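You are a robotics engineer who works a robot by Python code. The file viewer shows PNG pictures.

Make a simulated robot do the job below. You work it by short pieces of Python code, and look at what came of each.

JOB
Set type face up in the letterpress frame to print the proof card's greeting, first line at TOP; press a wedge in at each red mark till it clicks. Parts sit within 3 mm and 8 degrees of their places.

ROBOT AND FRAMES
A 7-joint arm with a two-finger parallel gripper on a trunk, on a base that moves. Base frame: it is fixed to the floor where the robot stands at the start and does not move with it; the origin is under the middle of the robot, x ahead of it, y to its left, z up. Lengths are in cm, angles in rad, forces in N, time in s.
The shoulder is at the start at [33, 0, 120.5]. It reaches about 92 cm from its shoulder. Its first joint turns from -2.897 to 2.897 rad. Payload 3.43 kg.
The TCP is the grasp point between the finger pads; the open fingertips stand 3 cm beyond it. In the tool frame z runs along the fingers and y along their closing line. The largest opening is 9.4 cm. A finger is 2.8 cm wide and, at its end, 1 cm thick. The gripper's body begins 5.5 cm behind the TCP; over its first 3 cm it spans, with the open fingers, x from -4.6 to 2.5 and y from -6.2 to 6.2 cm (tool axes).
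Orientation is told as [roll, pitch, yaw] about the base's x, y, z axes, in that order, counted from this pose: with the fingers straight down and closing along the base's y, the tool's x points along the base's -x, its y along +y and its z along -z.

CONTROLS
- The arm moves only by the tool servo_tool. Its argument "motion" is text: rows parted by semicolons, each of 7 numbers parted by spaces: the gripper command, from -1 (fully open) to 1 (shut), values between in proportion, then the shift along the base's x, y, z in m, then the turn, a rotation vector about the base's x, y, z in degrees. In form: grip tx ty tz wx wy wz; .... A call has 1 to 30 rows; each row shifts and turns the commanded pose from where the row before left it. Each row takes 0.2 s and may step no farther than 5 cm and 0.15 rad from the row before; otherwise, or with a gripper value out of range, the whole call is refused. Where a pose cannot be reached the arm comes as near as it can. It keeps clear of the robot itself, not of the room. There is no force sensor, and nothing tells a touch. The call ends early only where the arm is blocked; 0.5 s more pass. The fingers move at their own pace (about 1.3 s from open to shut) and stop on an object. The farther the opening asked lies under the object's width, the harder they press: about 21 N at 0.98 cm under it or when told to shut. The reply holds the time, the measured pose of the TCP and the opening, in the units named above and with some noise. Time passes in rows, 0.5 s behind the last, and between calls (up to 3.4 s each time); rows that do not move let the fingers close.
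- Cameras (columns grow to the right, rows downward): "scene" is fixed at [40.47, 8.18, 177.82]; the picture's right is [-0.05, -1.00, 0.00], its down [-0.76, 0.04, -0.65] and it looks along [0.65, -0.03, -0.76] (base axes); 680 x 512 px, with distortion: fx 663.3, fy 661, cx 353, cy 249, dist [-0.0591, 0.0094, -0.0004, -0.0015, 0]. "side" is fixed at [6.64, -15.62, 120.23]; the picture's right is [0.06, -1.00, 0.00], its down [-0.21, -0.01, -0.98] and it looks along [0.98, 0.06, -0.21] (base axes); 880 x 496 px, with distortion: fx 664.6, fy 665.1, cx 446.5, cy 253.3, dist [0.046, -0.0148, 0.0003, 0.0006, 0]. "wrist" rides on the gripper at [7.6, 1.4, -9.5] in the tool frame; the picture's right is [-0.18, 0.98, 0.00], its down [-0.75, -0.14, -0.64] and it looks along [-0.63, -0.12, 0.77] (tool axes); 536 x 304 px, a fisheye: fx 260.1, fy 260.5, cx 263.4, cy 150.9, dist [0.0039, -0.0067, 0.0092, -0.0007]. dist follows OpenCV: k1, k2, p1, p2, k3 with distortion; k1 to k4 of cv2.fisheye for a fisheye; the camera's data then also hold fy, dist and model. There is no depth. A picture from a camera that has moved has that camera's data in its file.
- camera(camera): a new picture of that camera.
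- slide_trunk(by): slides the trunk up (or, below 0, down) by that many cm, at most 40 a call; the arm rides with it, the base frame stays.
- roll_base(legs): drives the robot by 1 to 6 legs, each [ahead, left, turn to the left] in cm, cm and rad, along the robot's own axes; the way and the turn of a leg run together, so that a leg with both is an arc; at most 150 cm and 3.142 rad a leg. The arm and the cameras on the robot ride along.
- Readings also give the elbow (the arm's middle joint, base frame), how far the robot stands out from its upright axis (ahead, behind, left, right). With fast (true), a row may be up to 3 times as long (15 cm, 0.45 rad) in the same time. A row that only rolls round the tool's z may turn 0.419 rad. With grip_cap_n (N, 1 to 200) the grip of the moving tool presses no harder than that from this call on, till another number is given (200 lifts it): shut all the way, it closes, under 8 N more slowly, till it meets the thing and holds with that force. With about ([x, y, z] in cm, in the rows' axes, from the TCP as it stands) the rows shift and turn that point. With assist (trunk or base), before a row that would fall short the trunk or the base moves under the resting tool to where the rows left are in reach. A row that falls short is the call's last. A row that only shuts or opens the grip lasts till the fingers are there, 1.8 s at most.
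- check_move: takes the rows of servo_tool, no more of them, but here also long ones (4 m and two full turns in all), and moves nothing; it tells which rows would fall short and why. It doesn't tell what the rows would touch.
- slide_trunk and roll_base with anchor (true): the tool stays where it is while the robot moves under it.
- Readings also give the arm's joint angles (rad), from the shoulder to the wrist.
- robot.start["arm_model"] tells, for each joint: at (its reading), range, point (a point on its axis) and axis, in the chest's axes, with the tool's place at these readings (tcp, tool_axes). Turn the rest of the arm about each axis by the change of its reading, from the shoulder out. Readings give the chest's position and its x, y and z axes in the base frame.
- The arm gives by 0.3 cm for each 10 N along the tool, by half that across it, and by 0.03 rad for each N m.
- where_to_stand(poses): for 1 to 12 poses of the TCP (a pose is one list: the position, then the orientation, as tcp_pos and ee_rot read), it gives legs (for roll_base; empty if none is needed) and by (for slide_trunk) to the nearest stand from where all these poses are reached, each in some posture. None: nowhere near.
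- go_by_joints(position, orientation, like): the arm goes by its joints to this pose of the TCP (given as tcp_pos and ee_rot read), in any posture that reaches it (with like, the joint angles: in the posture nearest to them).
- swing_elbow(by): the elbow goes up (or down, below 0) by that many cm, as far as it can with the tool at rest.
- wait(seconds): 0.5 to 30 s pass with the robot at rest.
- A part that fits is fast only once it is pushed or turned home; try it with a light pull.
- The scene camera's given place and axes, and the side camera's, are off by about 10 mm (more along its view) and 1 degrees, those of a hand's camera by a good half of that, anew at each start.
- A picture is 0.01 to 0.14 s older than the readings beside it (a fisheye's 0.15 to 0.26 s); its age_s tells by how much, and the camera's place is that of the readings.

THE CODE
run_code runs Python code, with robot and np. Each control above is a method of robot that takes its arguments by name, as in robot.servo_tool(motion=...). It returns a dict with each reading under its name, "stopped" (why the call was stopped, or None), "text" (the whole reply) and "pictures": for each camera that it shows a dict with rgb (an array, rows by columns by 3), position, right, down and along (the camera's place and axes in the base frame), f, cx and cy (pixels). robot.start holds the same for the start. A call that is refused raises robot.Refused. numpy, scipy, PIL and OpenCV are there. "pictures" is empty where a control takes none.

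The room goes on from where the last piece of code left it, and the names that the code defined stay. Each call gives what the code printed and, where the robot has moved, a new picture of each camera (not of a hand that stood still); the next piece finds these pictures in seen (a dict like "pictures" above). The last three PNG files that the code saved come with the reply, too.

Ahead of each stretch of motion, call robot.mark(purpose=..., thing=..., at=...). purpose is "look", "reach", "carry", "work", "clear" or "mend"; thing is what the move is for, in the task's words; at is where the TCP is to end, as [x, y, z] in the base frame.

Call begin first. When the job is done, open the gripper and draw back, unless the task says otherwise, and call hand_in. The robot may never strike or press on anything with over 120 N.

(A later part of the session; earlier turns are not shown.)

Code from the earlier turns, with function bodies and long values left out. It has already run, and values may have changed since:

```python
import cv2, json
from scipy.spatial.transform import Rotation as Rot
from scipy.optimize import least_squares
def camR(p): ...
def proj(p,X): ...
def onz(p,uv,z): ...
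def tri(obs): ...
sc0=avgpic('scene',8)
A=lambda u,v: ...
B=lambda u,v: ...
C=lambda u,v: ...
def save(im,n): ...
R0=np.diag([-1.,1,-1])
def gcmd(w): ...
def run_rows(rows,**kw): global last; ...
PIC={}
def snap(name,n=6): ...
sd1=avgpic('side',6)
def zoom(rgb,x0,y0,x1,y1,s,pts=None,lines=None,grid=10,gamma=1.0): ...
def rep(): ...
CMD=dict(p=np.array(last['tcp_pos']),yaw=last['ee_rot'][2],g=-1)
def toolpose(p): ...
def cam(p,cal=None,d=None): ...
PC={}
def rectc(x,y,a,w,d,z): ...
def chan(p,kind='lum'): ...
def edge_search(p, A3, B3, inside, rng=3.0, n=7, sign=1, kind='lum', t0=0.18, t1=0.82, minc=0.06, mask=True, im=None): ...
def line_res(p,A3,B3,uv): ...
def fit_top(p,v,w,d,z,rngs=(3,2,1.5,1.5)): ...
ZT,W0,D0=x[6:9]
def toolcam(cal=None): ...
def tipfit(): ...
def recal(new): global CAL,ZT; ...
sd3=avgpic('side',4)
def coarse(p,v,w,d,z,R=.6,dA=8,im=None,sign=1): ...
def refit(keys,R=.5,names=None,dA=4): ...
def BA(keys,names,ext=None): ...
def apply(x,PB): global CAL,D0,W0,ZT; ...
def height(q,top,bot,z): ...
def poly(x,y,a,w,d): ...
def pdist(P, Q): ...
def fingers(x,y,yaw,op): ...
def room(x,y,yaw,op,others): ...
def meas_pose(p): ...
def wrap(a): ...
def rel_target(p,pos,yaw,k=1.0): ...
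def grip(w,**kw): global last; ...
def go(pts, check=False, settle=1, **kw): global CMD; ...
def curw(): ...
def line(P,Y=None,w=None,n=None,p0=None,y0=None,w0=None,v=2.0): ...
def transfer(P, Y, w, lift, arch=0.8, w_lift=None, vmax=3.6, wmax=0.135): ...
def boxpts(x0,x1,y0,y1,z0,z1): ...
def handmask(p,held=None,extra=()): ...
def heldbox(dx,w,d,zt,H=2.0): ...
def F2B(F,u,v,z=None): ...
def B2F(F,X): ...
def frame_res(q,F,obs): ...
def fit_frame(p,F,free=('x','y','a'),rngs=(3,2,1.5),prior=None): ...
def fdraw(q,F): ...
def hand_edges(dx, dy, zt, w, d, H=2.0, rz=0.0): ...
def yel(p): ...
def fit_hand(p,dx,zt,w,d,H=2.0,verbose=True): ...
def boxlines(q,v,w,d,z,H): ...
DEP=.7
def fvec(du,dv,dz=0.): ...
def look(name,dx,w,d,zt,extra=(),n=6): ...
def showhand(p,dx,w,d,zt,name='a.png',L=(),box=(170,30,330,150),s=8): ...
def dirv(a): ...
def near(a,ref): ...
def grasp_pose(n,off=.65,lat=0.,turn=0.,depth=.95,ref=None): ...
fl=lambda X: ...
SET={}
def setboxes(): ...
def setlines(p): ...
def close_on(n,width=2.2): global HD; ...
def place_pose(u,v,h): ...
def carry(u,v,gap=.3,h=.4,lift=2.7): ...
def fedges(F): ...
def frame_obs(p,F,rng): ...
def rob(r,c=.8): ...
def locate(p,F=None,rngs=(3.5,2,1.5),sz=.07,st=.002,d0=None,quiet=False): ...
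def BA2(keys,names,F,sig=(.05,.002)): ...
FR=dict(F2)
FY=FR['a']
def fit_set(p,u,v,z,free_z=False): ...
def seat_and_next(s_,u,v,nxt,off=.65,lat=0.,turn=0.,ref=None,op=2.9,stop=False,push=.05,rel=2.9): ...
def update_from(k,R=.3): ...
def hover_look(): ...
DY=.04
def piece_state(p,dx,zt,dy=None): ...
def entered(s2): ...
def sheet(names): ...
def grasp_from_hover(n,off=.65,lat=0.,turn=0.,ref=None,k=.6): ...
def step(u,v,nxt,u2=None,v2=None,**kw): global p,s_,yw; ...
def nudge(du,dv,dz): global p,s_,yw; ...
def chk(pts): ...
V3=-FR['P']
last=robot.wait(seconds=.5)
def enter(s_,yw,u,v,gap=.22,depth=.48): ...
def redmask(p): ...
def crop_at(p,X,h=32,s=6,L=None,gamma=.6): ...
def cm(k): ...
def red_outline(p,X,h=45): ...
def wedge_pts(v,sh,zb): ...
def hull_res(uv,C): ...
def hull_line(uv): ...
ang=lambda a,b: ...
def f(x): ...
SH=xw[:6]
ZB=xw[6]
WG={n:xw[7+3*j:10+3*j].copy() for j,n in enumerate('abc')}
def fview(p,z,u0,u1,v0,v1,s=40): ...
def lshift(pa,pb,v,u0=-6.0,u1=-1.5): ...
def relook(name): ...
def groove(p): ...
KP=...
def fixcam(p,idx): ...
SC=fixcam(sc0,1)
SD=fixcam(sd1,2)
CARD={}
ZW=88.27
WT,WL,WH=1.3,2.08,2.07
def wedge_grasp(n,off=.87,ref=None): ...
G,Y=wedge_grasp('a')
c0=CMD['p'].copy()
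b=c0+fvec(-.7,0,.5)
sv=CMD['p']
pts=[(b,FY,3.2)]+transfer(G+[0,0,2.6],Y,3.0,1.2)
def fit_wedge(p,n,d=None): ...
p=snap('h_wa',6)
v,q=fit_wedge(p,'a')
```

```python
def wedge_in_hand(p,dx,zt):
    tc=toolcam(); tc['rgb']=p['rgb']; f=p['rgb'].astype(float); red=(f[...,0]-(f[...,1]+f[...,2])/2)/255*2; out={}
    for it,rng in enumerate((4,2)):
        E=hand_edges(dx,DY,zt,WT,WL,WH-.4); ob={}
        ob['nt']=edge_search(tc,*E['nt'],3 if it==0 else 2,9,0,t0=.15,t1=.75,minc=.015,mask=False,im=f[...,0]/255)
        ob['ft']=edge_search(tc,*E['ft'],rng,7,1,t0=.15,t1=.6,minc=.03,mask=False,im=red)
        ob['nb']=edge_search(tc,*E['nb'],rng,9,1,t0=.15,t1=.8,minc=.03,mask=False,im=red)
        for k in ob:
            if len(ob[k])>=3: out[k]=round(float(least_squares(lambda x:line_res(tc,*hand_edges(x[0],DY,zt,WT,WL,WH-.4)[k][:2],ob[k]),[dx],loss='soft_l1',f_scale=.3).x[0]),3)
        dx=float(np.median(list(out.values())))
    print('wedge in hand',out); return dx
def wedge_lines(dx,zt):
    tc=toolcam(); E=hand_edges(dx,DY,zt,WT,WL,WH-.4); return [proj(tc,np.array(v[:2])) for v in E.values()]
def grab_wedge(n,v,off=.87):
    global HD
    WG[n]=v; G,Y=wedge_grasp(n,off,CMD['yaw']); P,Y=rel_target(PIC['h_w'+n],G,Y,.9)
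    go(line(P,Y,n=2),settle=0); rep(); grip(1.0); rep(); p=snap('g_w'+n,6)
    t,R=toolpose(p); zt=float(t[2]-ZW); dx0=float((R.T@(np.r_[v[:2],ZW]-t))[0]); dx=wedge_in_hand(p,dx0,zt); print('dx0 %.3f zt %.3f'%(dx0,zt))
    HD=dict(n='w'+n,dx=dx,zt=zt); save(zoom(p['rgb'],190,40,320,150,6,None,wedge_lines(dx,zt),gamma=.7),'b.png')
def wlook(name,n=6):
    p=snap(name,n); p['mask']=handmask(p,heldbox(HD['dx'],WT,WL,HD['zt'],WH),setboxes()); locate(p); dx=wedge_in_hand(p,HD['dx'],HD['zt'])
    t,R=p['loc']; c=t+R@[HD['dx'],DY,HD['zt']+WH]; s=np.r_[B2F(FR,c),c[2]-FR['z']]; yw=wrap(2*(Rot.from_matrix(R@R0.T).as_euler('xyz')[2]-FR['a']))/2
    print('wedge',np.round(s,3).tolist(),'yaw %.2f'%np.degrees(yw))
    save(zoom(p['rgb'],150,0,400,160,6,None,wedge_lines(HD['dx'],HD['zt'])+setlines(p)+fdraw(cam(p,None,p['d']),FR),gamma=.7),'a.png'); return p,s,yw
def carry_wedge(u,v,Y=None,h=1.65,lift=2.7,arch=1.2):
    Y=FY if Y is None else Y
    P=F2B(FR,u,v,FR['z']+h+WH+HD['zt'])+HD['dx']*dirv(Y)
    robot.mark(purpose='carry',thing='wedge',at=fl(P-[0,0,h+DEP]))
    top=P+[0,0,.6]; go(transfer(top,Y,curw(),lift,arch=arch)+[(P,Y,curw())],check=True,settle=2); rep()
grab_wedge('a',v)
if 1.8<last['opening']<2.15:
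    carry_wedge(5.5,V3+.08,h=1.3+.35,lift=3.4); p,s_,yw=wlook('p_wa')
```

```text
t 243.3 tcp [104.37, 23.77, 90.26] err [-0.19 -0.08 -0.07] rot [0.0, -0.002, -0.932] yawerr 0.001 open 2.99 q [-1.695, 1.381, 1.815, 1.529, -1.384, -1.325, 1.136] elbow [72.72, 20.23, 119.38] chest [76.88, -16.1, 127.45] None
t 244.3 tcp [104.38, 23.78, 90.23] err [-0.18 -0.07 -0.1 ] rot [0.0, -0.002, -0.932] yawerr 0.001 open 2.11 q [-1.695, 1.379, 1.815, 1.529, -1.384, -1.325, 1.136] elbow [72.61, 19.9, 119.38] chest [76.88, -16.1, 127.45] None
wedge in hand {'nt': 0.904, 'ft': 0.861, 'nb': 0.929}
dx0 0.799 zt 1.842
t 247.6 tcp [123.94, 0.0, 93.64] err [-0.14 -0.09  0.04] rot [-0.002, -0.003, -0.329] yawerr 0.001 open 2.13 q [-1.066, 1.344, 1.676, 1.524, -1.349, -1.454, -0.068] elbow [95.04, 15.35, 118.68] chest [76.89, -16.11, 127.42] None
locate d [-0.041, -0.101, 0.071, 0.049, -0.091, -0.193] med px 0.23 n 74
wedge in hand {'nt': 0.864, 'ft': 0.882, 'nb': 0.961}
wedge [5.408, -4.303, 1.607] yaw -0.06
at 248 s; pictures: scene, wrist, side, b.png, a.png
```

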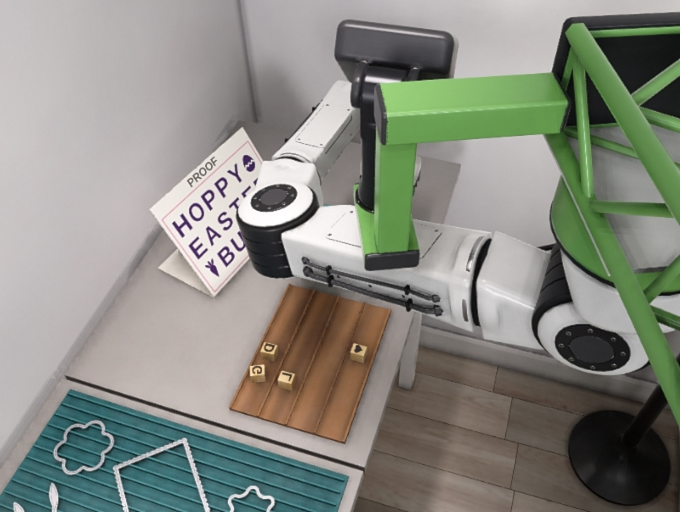

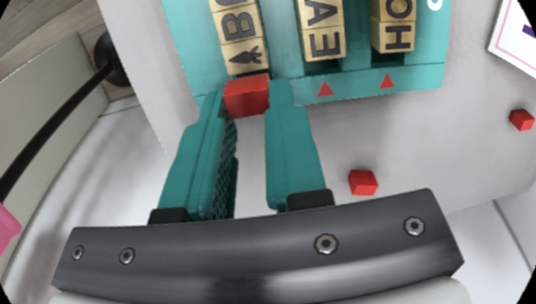

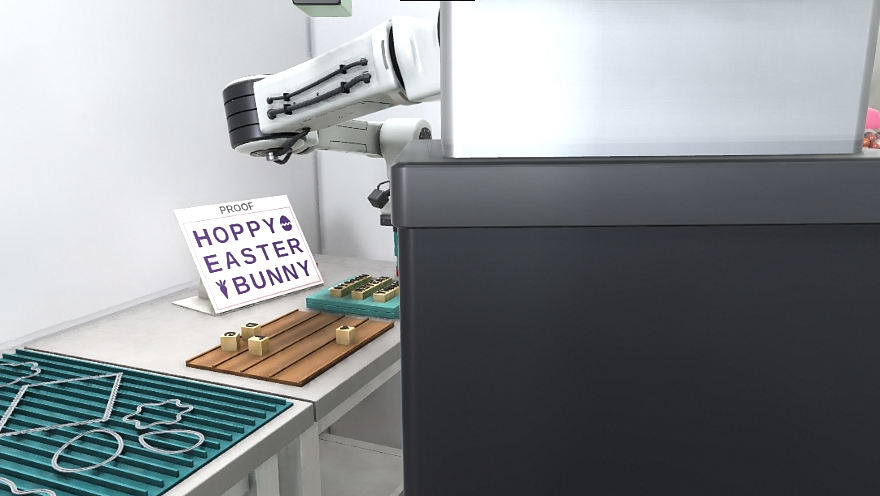

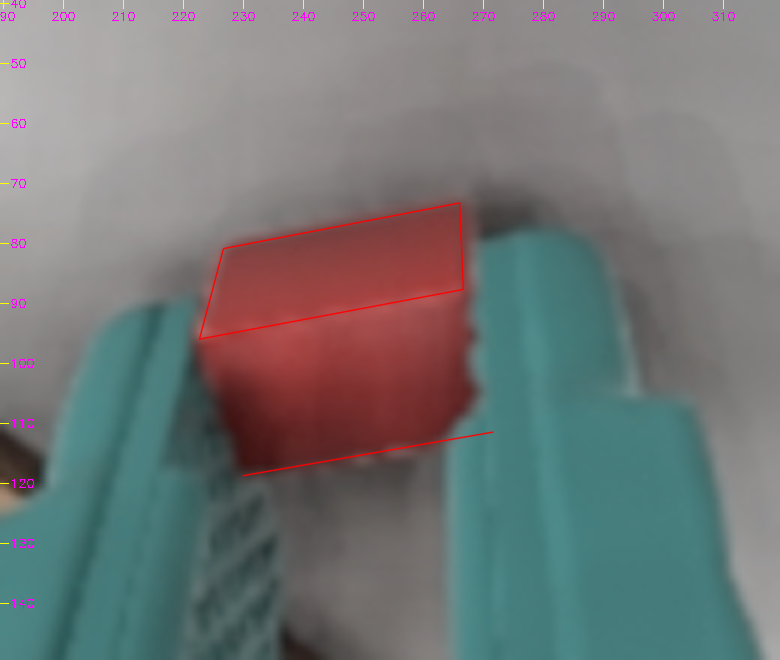

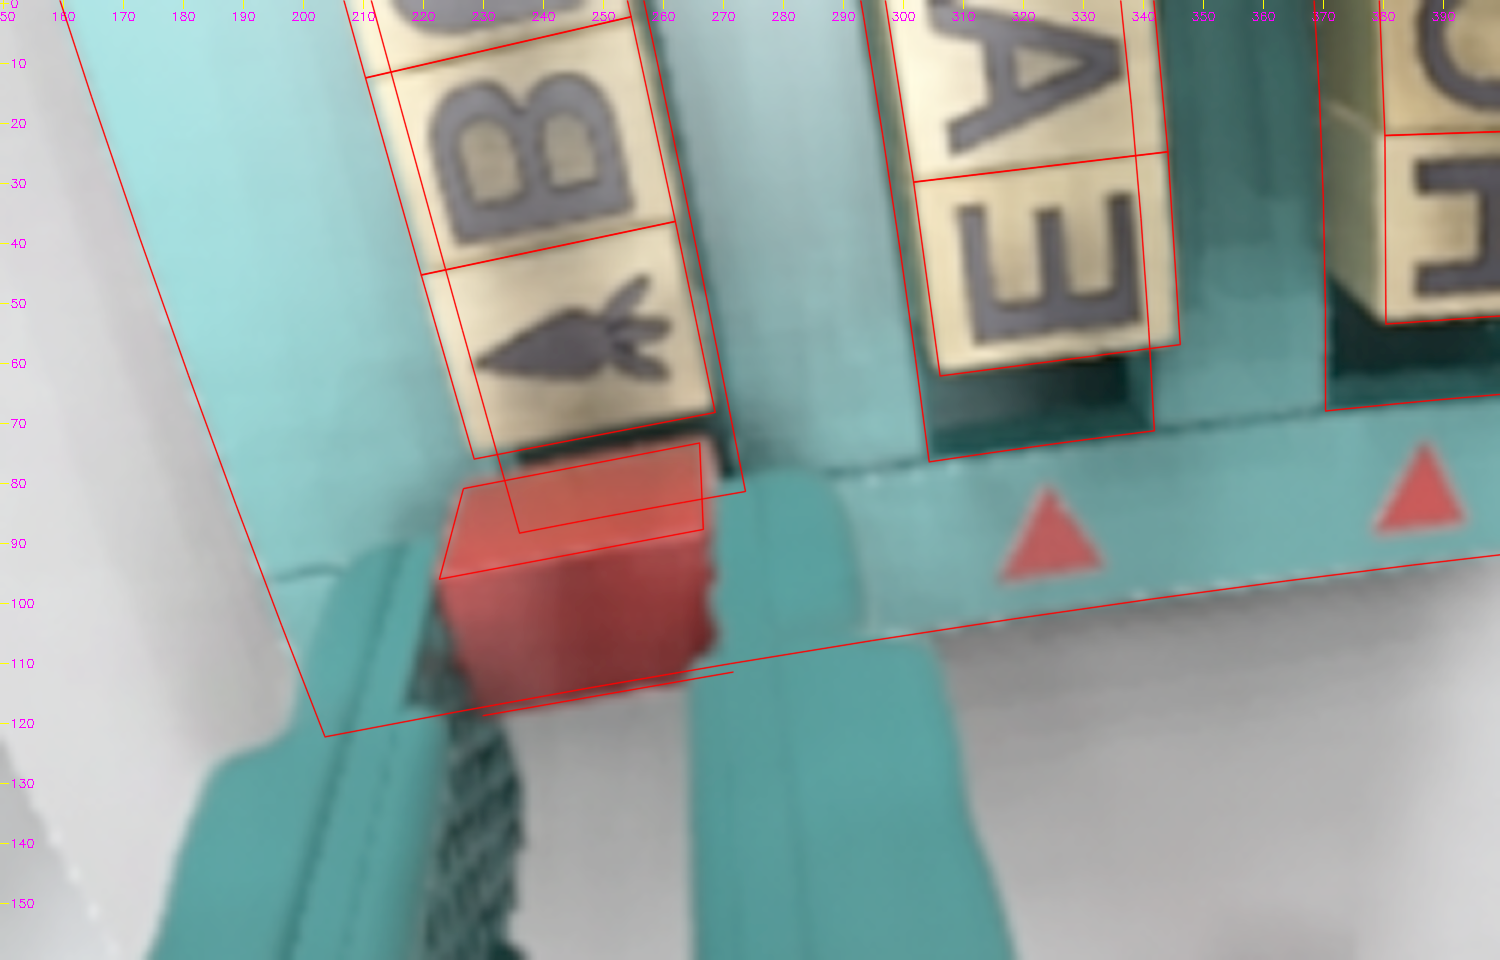

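```python
WL=2.18; HD['dx']=.88
s_[0]+=.02
c0=CMD['p'].copy(); du=(5.5-s_[0])*.9; dv=(V3-s_[1])*.9
go([(c0+fvec(du,dv,-.1),FY,0),(c0+fvec(du,dv,-.8),FY,0),(c0+fvec(du,dv,.3-s_[2]),FY,0)],settle=3); rep()
p,s_,yw=wlook('p_wa2')
```

```text
t 248.9 tcp [123.95, 0.12, 92.4] err [-0.22 -0.03  0.1 ] rot [-0.002, -0.003, -0.329] yawerr 0.001 open 2.13 q [-1.063, 1.325, 1.686, 1.506, -1.332, -1.438, -0.058] elbow [95.04, 14.96, 117.74] chest [76.89, -16.1, 127.42] None
locate d [0.125, -0.006, -0.036, -0.02, -0.11, -0.205] med px 0.23 n 75
wedge in hand {'nt': 0.849, 'ft': 0.843}
wedge [5.496, -4.133, 0.296] yaw -0.05
at 249 s; pictures: scene, wrist, side, a.png
```

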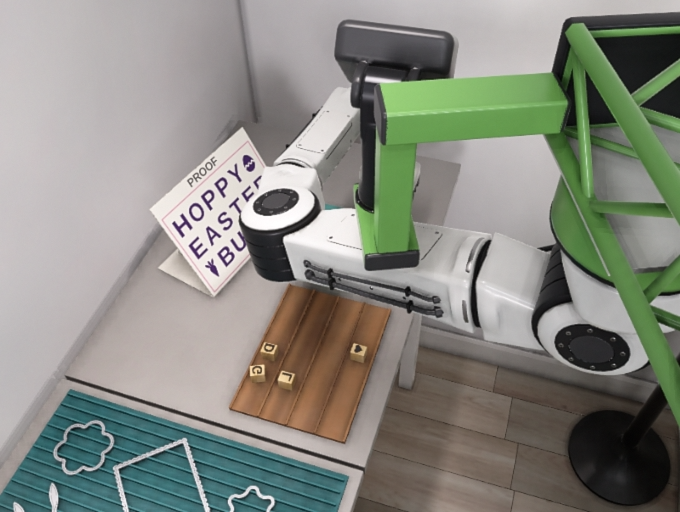

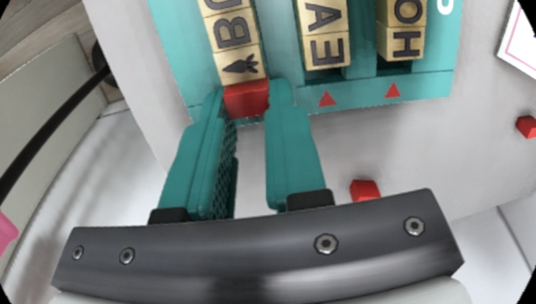

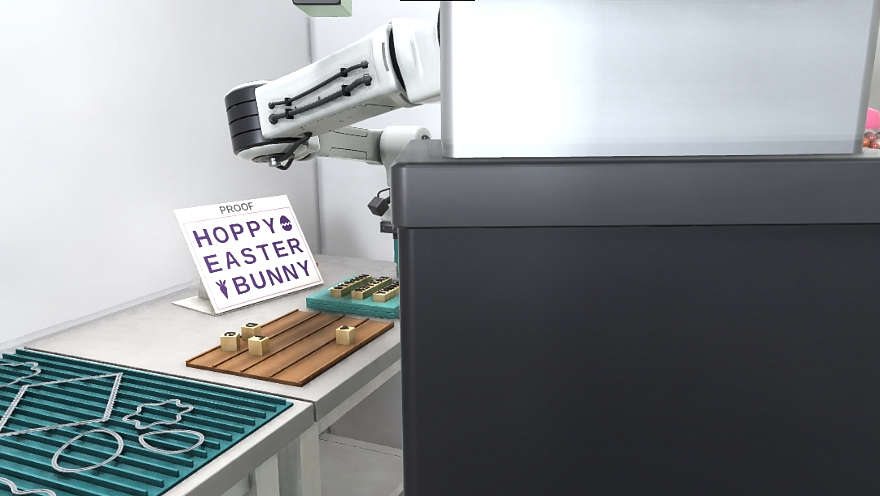

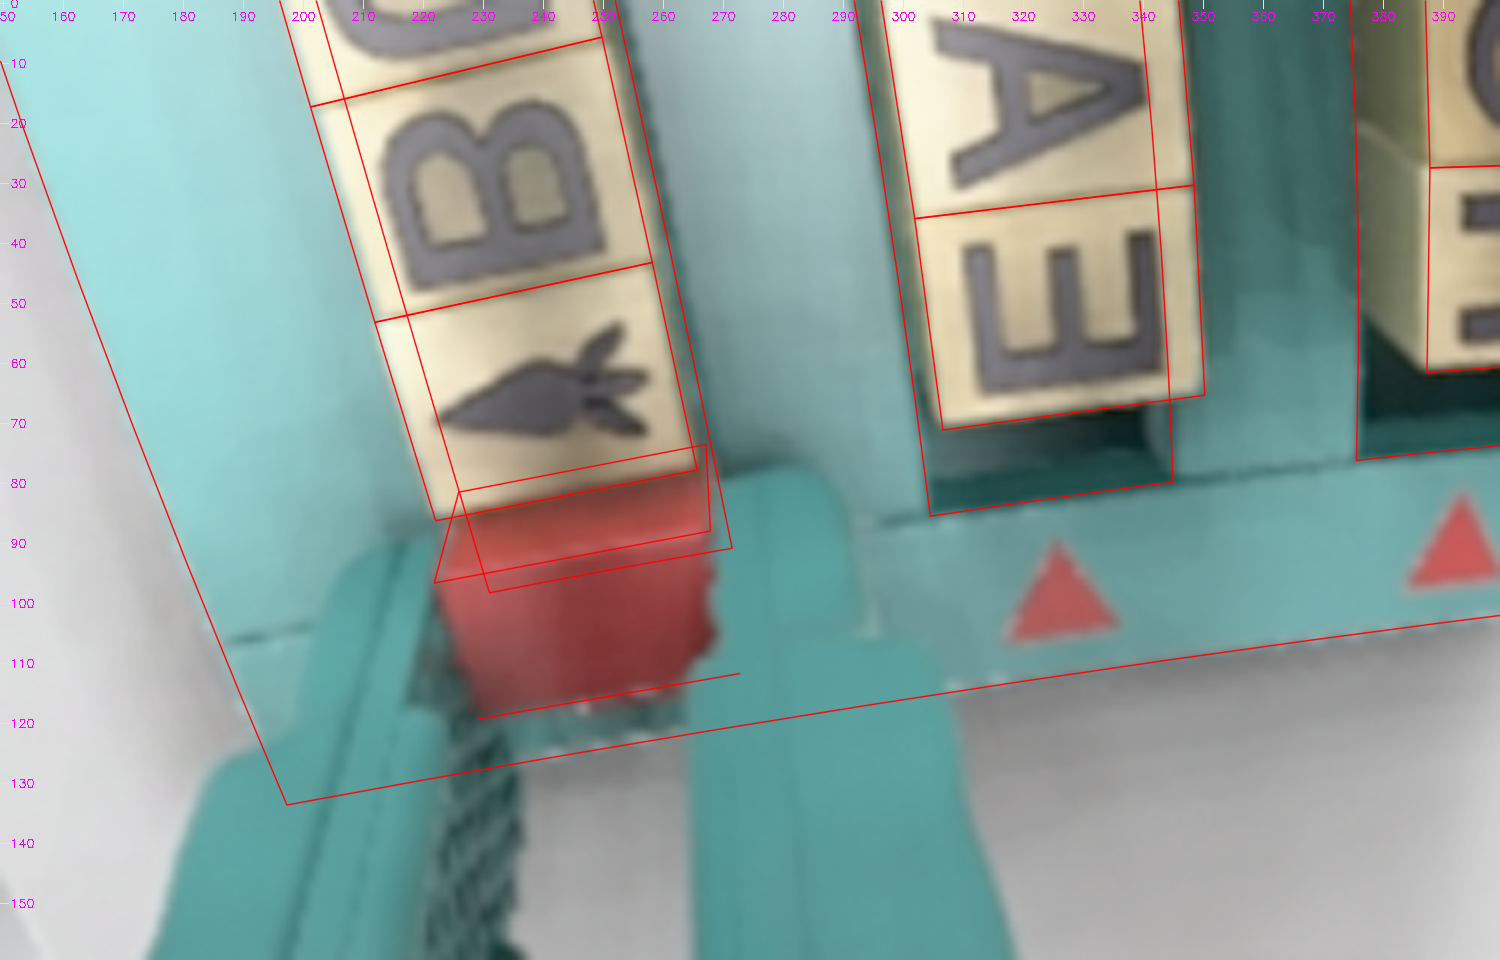

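```python
robot.mark(purpose='work',thing='wedge (press in at the red mark of line three)',at=fl(CMD['p']-[0,0,1.0]))
c0=CMD['p'].copy(); dv=(V3-s_[1])*1.0
go([(c0+fvec(-.02,dv,a),FY,0) for a in(-.1,-.4,-.7,-1.0)],settle=3); rep()
p,s_,yw=wlook('p_wa3')
```

```text
t 250.6 tcp [123.92, 0.09, 91.38] err [-0.2   0.01  0.08] rot [-0.002, 0.002, -0.328] yawerr 0.002 open 2.13 q [-1.059, 1.312, 1.695, 1.496, -1.318, -1.433, -0.058] elbow [94.76, 14.82, 117.38] chest [76.89, -16.09, 127.43] None
locate d [0.092, -0.042, -0.006, 0.011, -0.098, -0.109] med px 0.15 n 69
wedge in hand {'nt': 0.876, 'ft': 0.862, 'nb': 0.798}
wedge [5.433, -4.179, -0.595] yaw 0.04
at 251 s; pictures: scene, wrist, side, a.png
```

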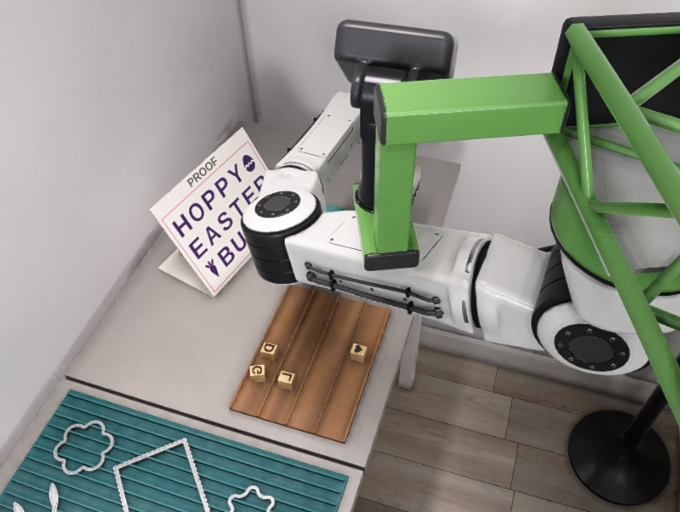

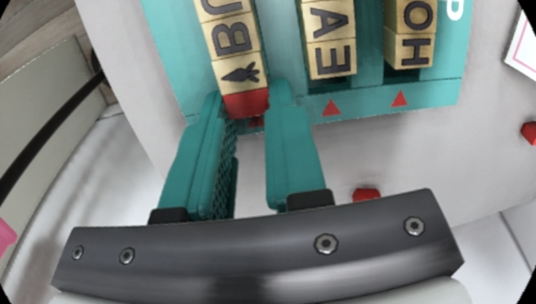

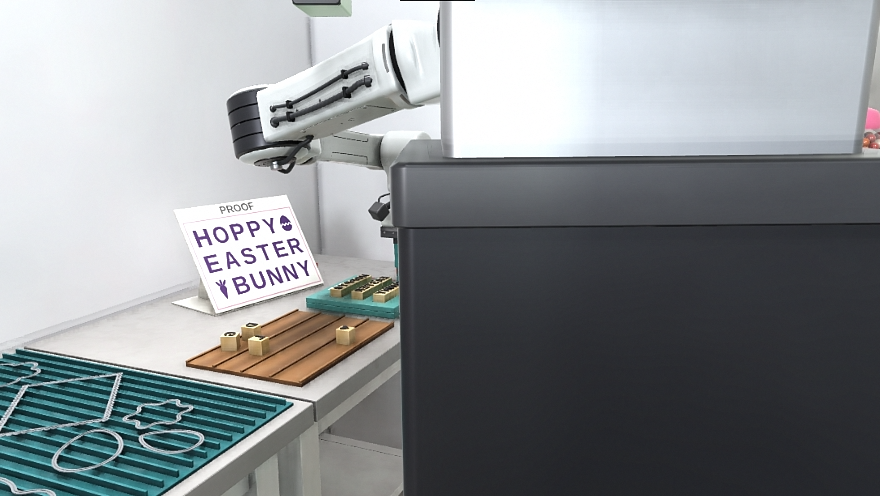

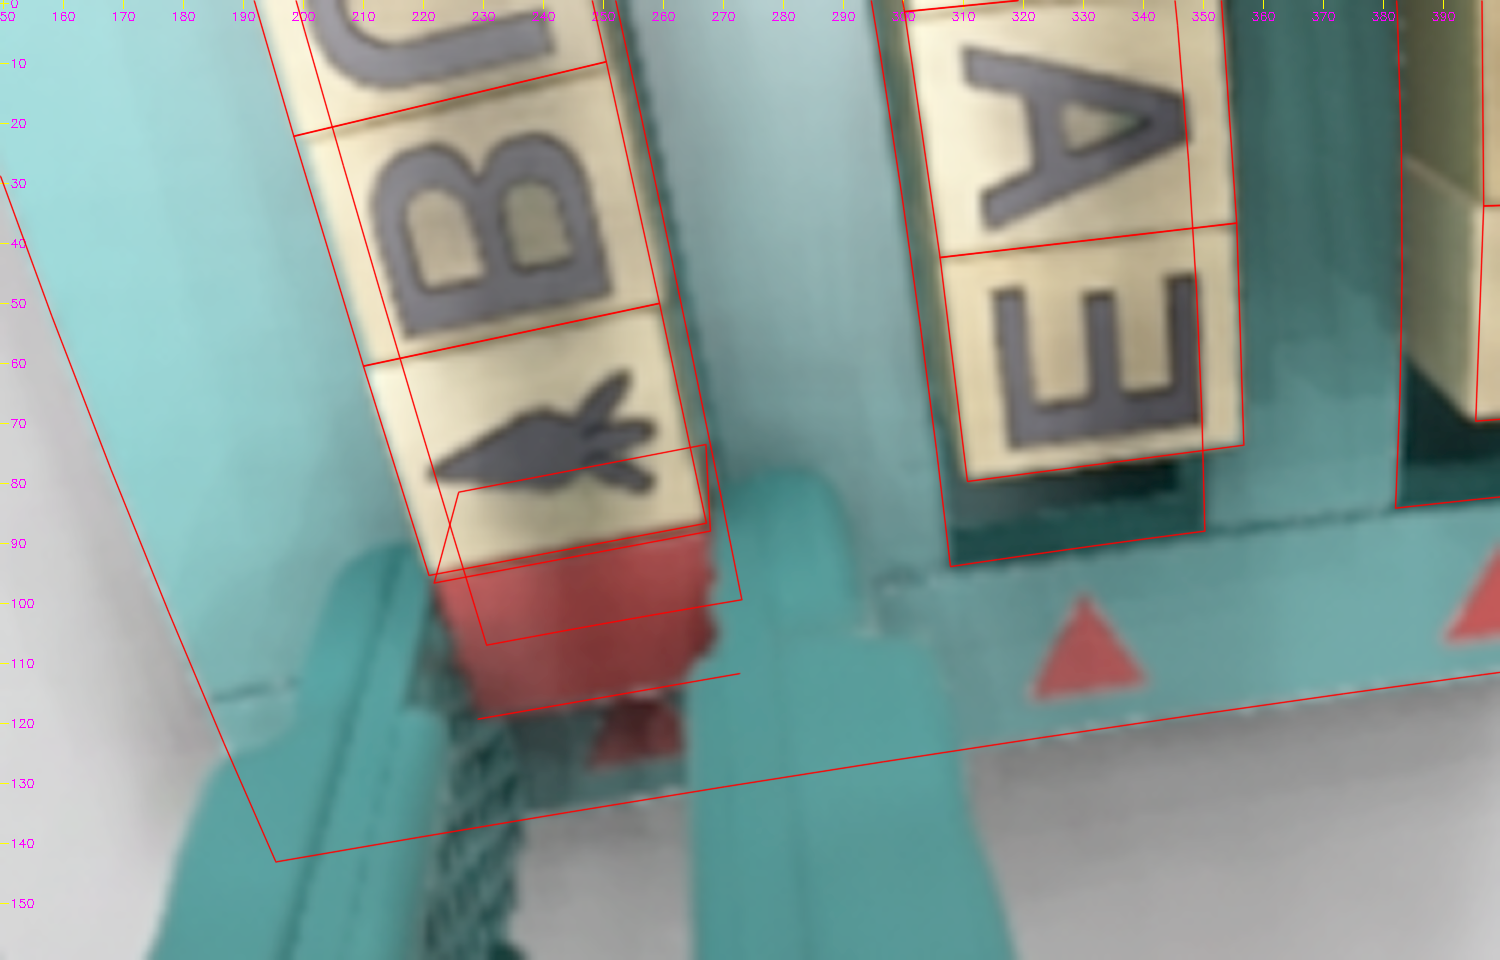

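```python
c0=CMD['p'].copy(); z0=c0[2]
go([(c0+fvec(0,0,a),FY,0) for a in(-.25,-.5,-.75)],settle=3); rep()
p,s_,yw=wlook('p_wa4'); t,R=p['loc']; print('tips over frame',(t+R@[0,0,3])[2]-FR['z'])
```

```text
t 251.9 tcp [123.93, 0.09, 91.37] err [-0.19  0.01  0.82] rot [0.0, 0.003, -0.328] yawerr 0.002 open 2.1 q [-1.058, 1.309, 1.693, 1.492, -1.318, -1.435, -0.056] elbow [94.75, 14.7, 117.26] chest [76.65, -16.14, 127.47] None
locate d [0.073, -0.051, -0.001, 0.005, -0.111, -0.166] med px 0.19 n 71
wedge in hand {'nt': 0.876, 'ft': 0.863, 'nb': 0.784}
wedge [5.421, -4.186, -0.6] yaw 0.07
tips over frame 0.3107237535445506
at 252 s; pictures: scene, wrist, side, a.png
```

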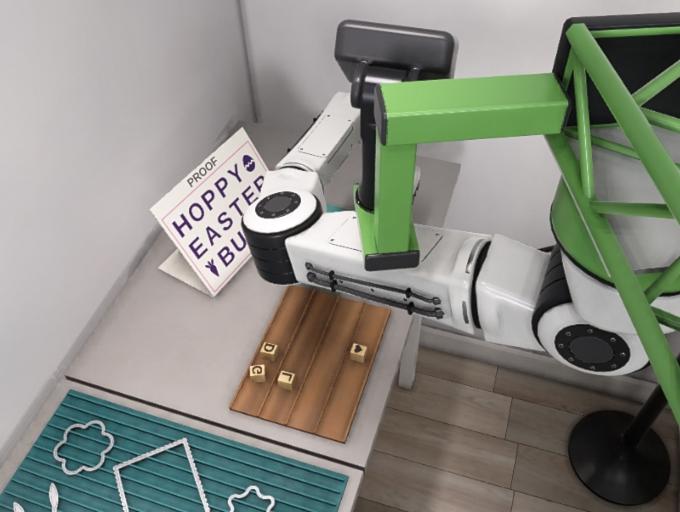

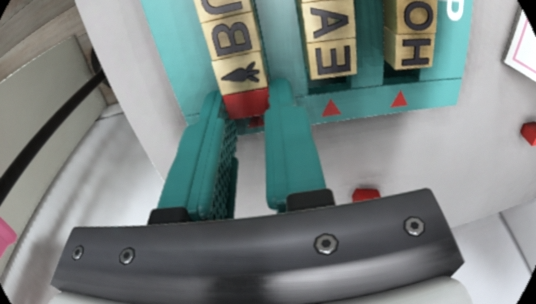

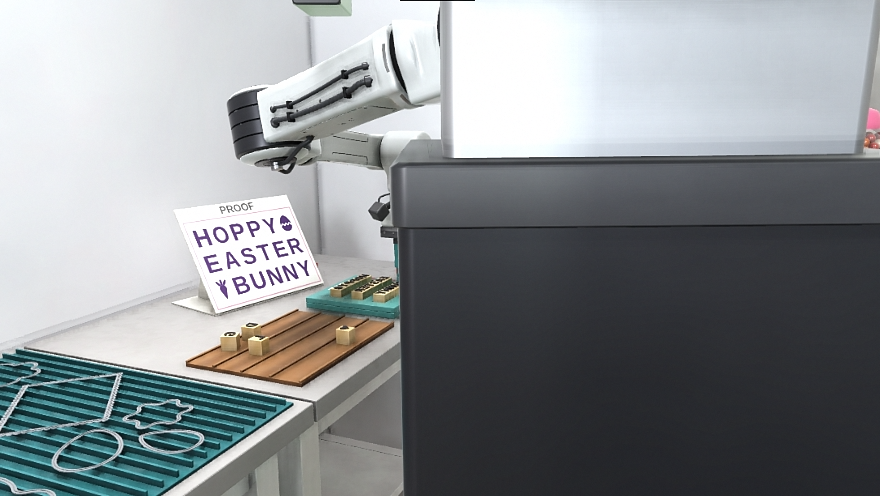

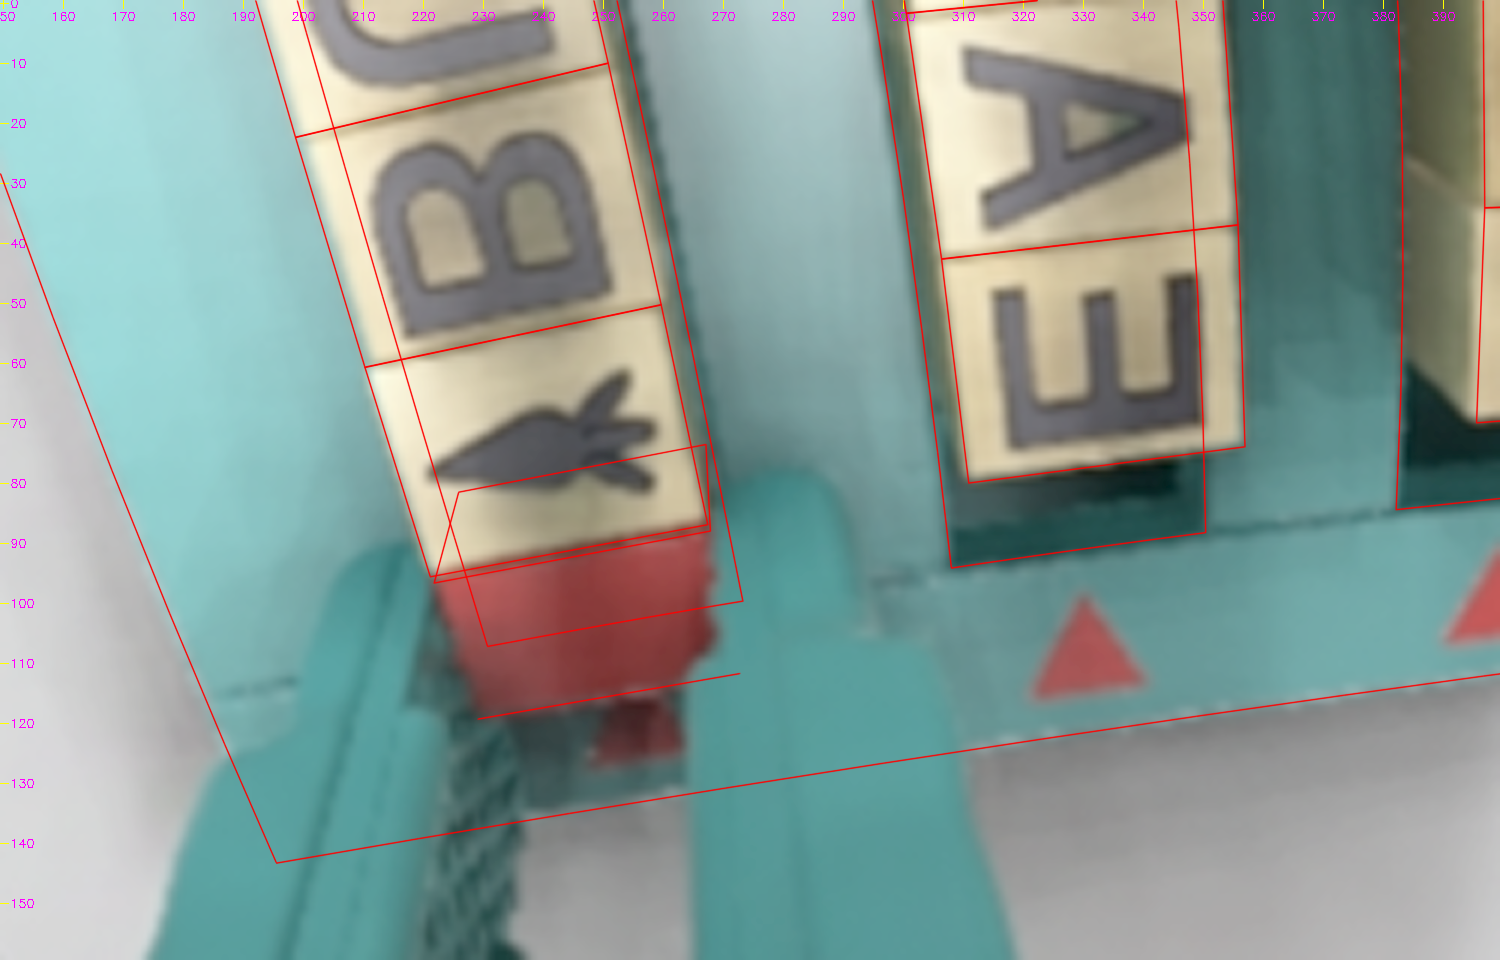

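```python
zc=last['tcp_pos'][2]
robot.mark(purpose='work',thing='wedge (light pull to check it)',at=fl(np.r_[CMD['p'][:2],zc+.25]))
c0=CMD['p'].copy()
go([(np.r_[c0[:2],zc+a],FY,0) for a in(-.2,.1,.25)],settle=4); rep()
p,s_,yw=wlook('p_wa5'); t,R=p['loc']; print('tips over frame',(t+R@[0,0,3])[2]-FR['z'])
print(cv2.phaseCorrelate(chan(PIC['p_wa4'])[0:130,300:440],chan(p)[0:130,300:440]))
```

```text
t 253.4 tcp [123.94, 0.03, 91.59] err [-0.18 -0.05 -0.03] rot [0.001, -0.001, -0.327] yawerr 0.003 open 2.1 q [-1.059, 1.319, 1.703, 1.499, -1.326, -1.424, -0.061] elbow [94.74, 14.81, 117.86] chest [76.66, -16.11, 127.46] None
locate d [0.092, -0.007, 0.026, 0.026, -0.114, -0.19] med px 0.22 n 74
wedge in hand {'nt': 0.938, 'ft': 0.854, 'nb': 0.9}
wedge [5.438, -4.234, -0.431] yaw 0.00
tips over frame 0.48342000709494926
((-0.3050313601204806, -0.6525421922218584), 0.8701574059652152)
at 253 s; pictures: scene, wrist, side, a.png
```

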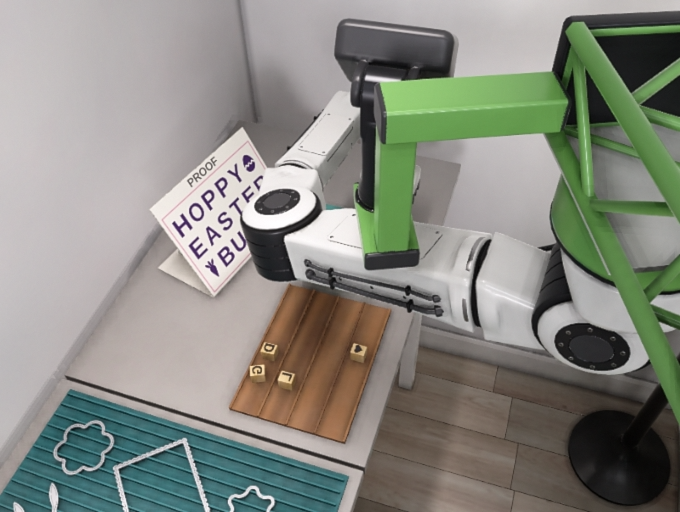

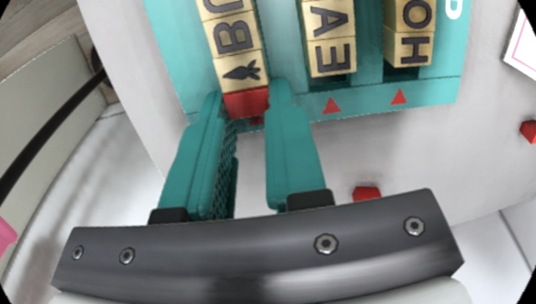

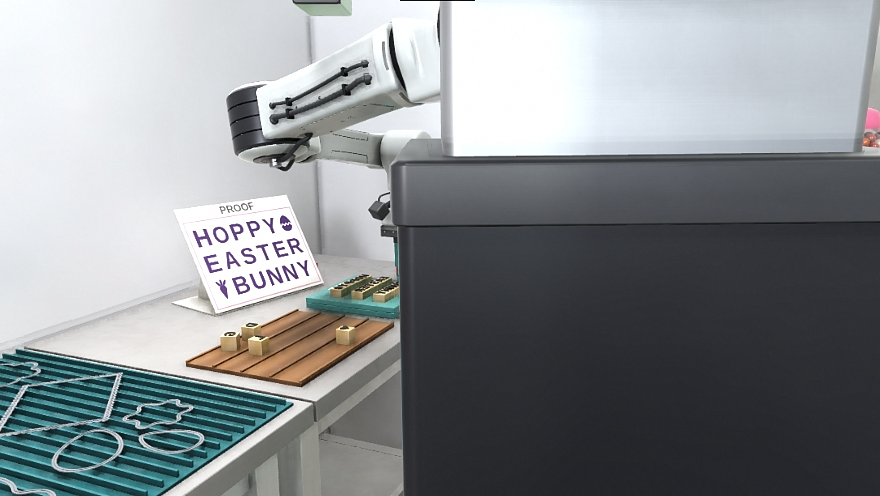

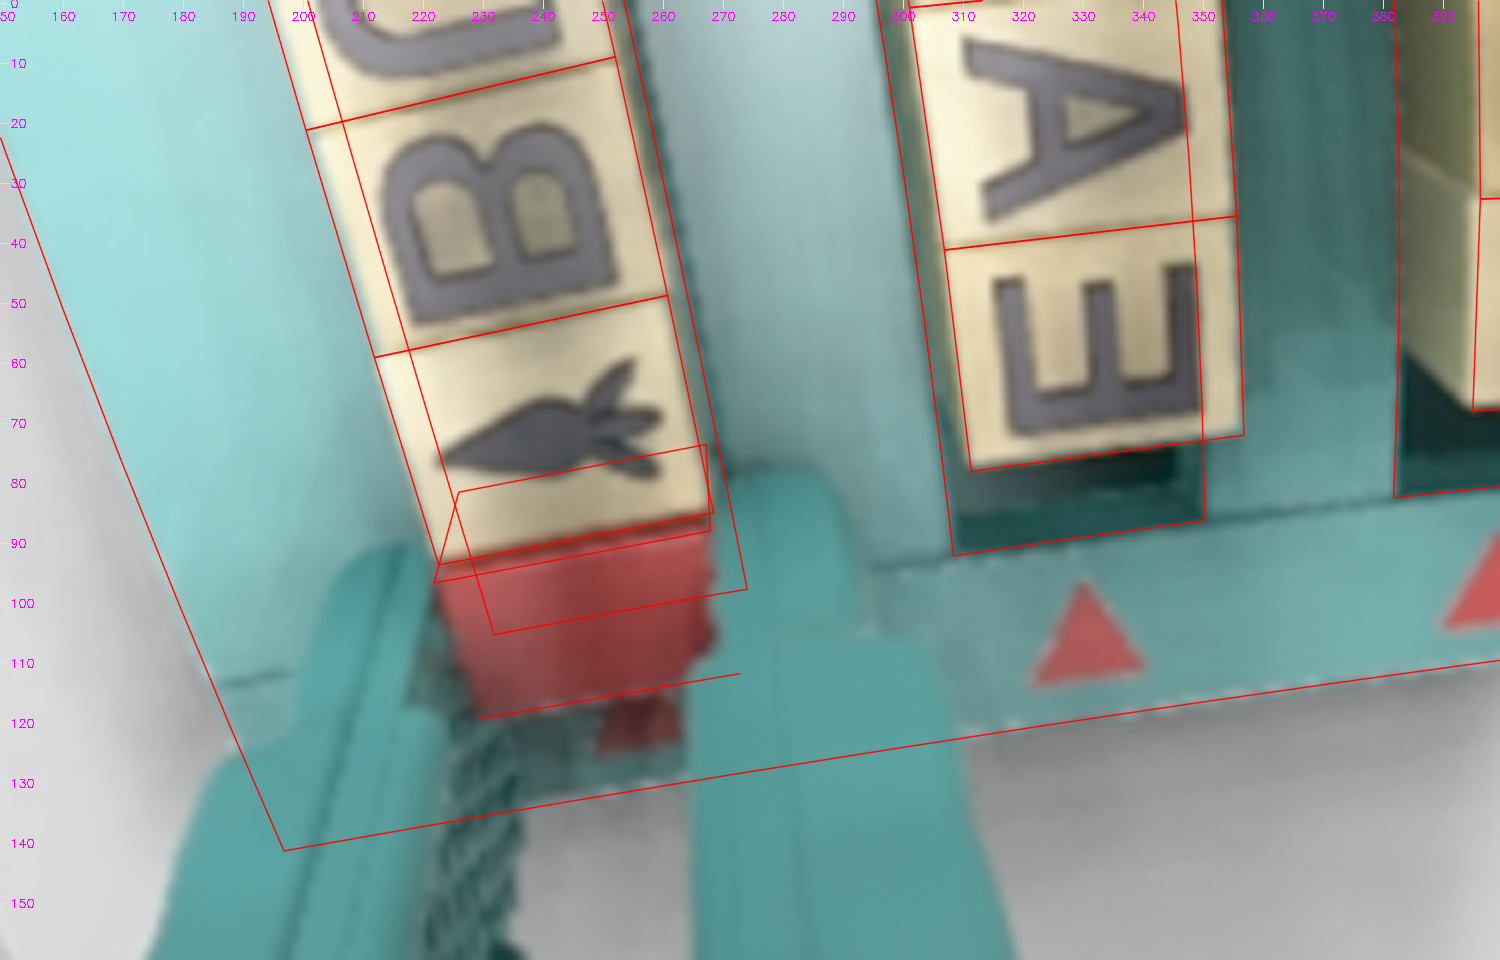

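```python
import inspect
p=snap('wa_now',8)
save(p['rgb'],'a.png')
save(zoom(p['rgb'],170,10,370,170,6,None,None,gamma=.7),'b.png')
s=robot.camera(camera='scene')['pictures']['scene']; save(s['rgb'],'c.png')
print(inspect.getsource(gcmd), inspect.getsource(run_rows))
print(FR)
```

```text
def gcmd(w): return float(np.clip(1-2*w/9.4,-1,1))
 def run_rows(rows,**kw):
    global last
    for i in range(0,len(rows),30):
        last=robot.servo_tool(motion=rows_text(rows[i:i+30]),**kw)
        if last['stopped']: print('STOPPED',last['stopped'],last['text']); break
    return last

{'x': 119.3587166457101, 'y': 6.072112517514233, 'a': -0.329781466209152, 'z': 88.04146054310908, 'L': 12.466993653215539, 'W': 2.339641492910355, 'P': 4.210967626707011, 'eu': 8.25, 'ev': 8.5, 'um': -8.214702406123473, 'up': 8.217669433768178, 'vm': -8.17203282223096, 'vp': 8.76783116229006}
at 253 s; pictures: a.png, b.png, c.png
```

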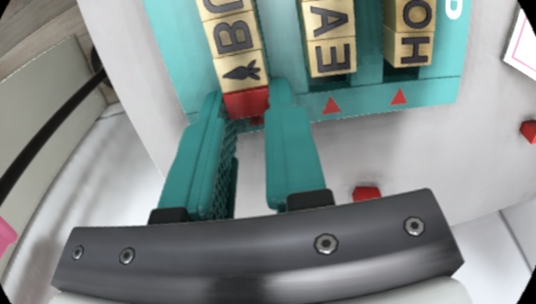

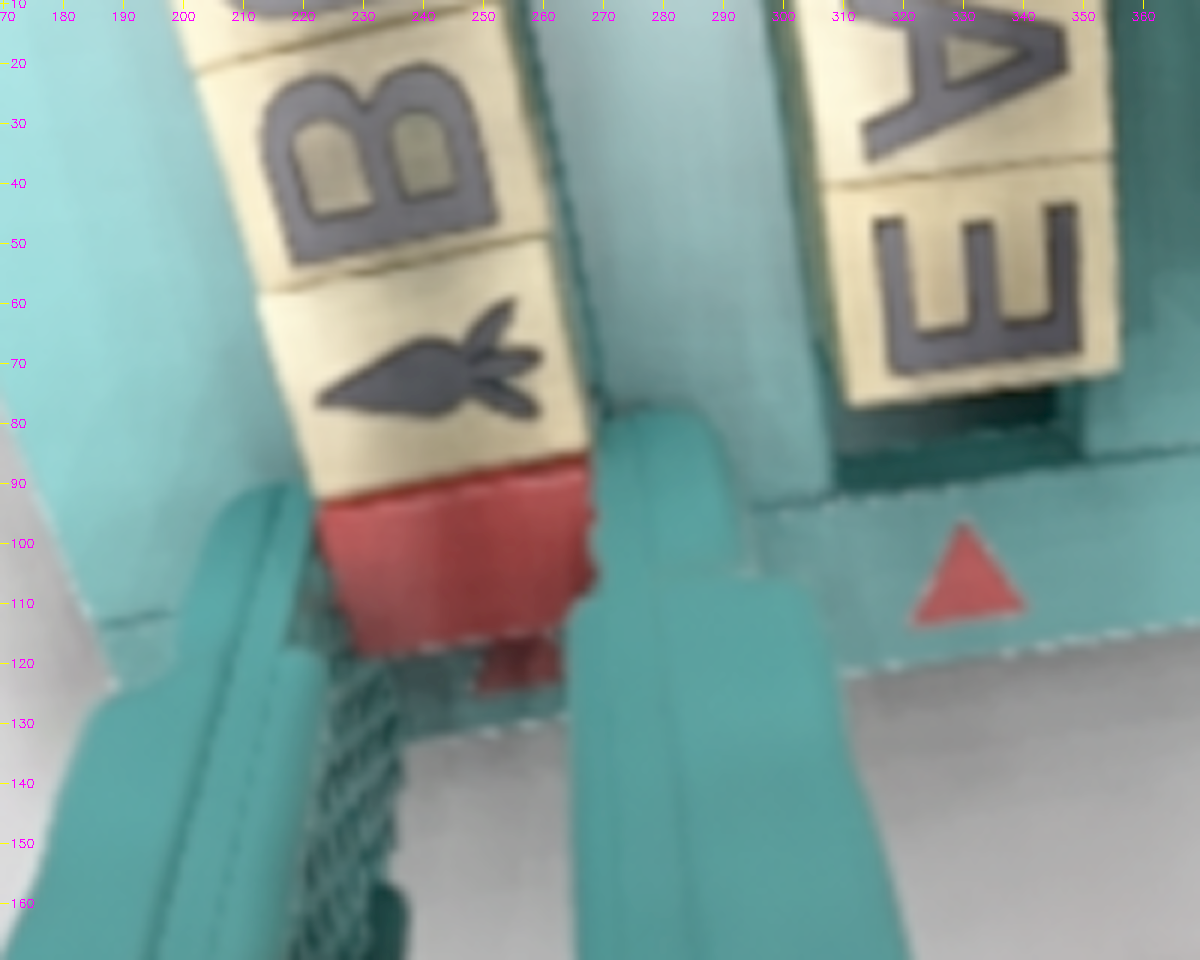

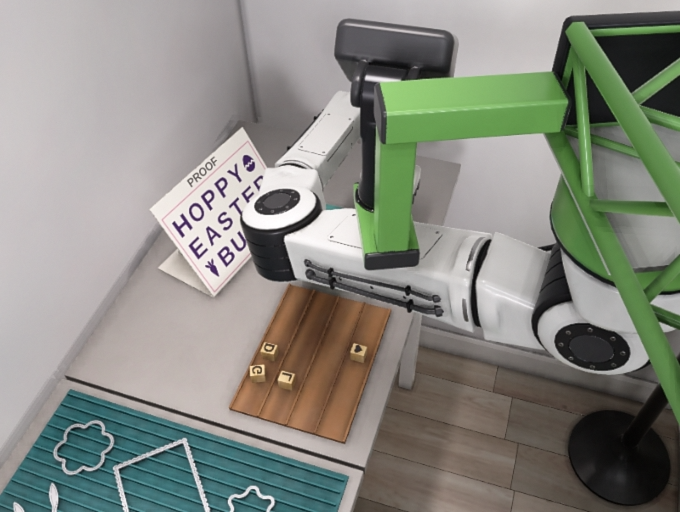

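```python
ks=list(PIC.keys())[-12:]
for k in ks: print(k,np.round(PIC[k]['tcp'],2),PIC[k]['open'], 'loc' in PIC[k] and np.round(PIC[k]['loc'][0],3))
ims=[zoom(PIC[k]['rgb'],190,50,360,140,4,None,None,gamma=.7) for k in ks[-6:]]
for im,k in zip(ims,ks[-6:]): cv2.putText(im,k+' z%.2f'%PIC[k]['tcp'][2],(300,340),0,.8,(0,0,0),2)
save(np.vstack([np.hstack(ims[0:2]),np.hstack(ims[2:4]),np.hstack(ims[4:6])]),'a.png')
robot.camera(camera='side');
```

```text
push1 [111.58   6.51  91.62] 3.21 [111.53   6.47  91.47]
push2 [111.78   6.51  91.48] 3.21 [111.76   6.39  91.48]
push3 [112.93  10.47  91.45] 3.21 [113.02  10.46  91.41]
push4 [113.15  10.46  91.34] 3.21 [113.14  10.46  91.37]
h_wa [104.23  23.48  93.06] 2.99 False
g_wa [104.38  23.78  90.23] 2.11 False
p_wa [123.94   0.    93.64] 2.13 [123.91  -0.07  93.56]
p_wa2 [123.95   0.12  92.4 ] 2.13 [124.02   0.07  92.25]
p_wa3 [123.92   0.09  91.38] 2.13 [123.97   0.04  91.36]
p_wa4 [123.93   0.09  91.37] 2.1 [123.96   0.03  91.35]
p_wa5 [123.94   0.03  91.59] 2.1 [123.94  -0.02  91.53]
wa_now [123.94   0.03  91.59] 2.1 False
at 253 s; pictures: a.png
```

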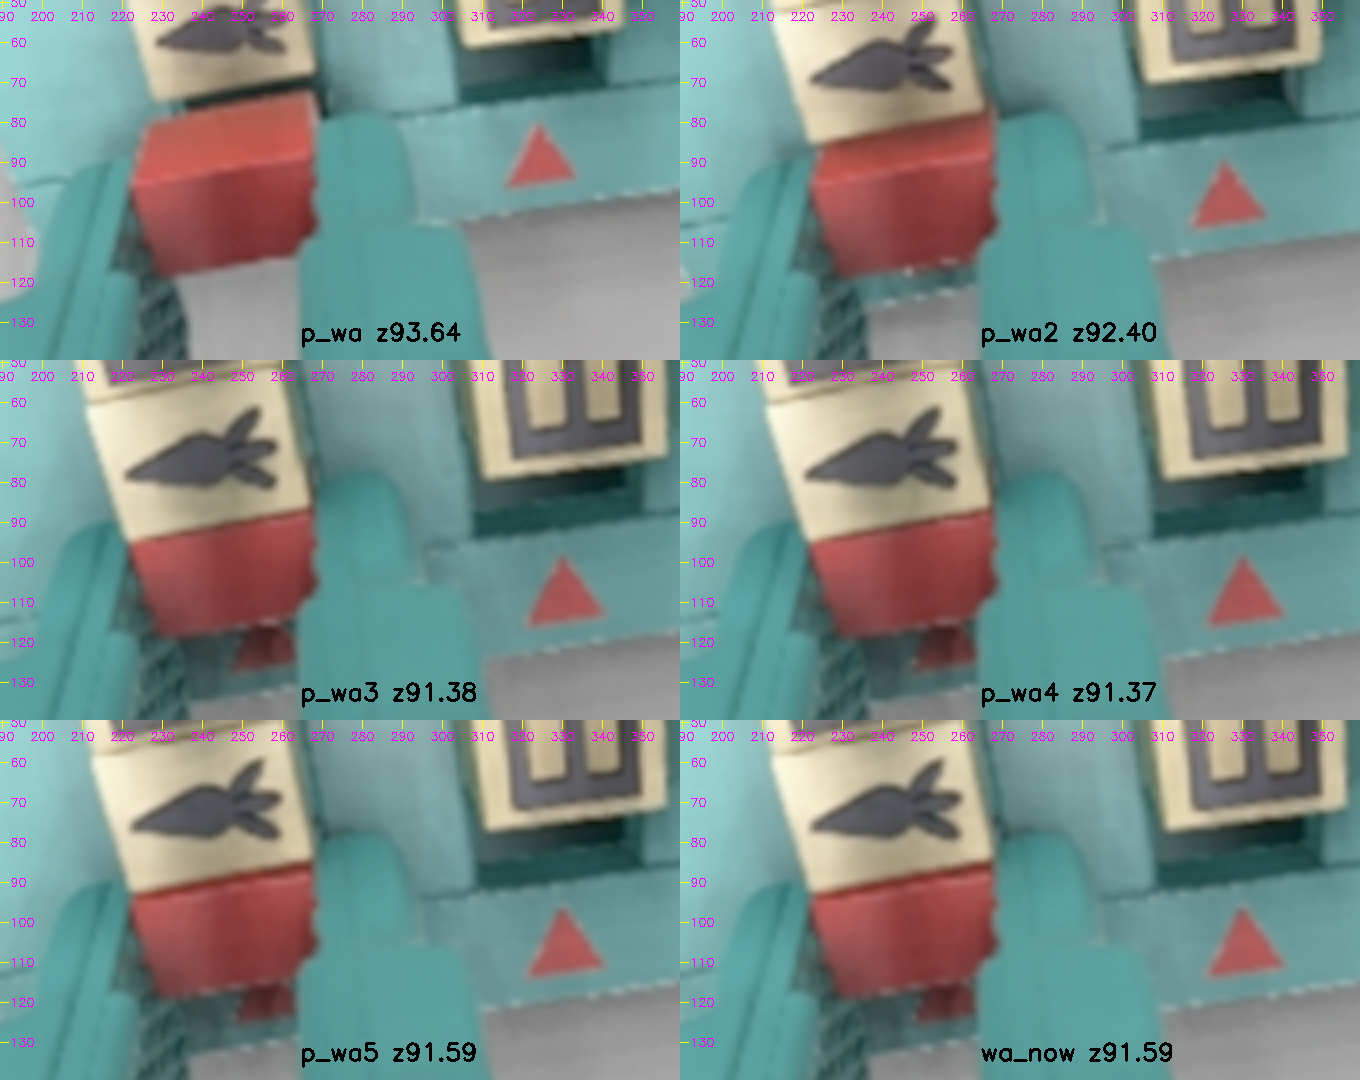

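```python
P0=CMD['p'].copy()
robot.mark(purpose='work',thing='wedge',at=[123.94,0.03,91.3])
try:
    go([(np.r_[P0[:2],z],FY,0.) for z in (91.2,90.7,90.3,90.0)],settle=2)
except Exception as e: print(e)
rep(); p=snap('p_wa6',6)
ims=[zoom(PIC[k]['rgb'],200,60,320,140,6,None,None,gamma=.7) for k in ('p_wa4','p_wa6')]
save(np.hstack(ims),'a.png')
```

```text
t 254.8 tcp [123.99, 0.14, 91.08] err [-0.13  0.06  1.08] rot [0.003, -0.001, -0.329] yawerr 0.001 open 2.13 q [-1.056, 1.311, 1.703, 1.489, -1.318, -1.422, -0.054] elbow [95.0, 15.01, 117.27] chest [76.75, -16.23, 127.46] None
at 255 s; pictures: scene, wrist, side, a.png
```

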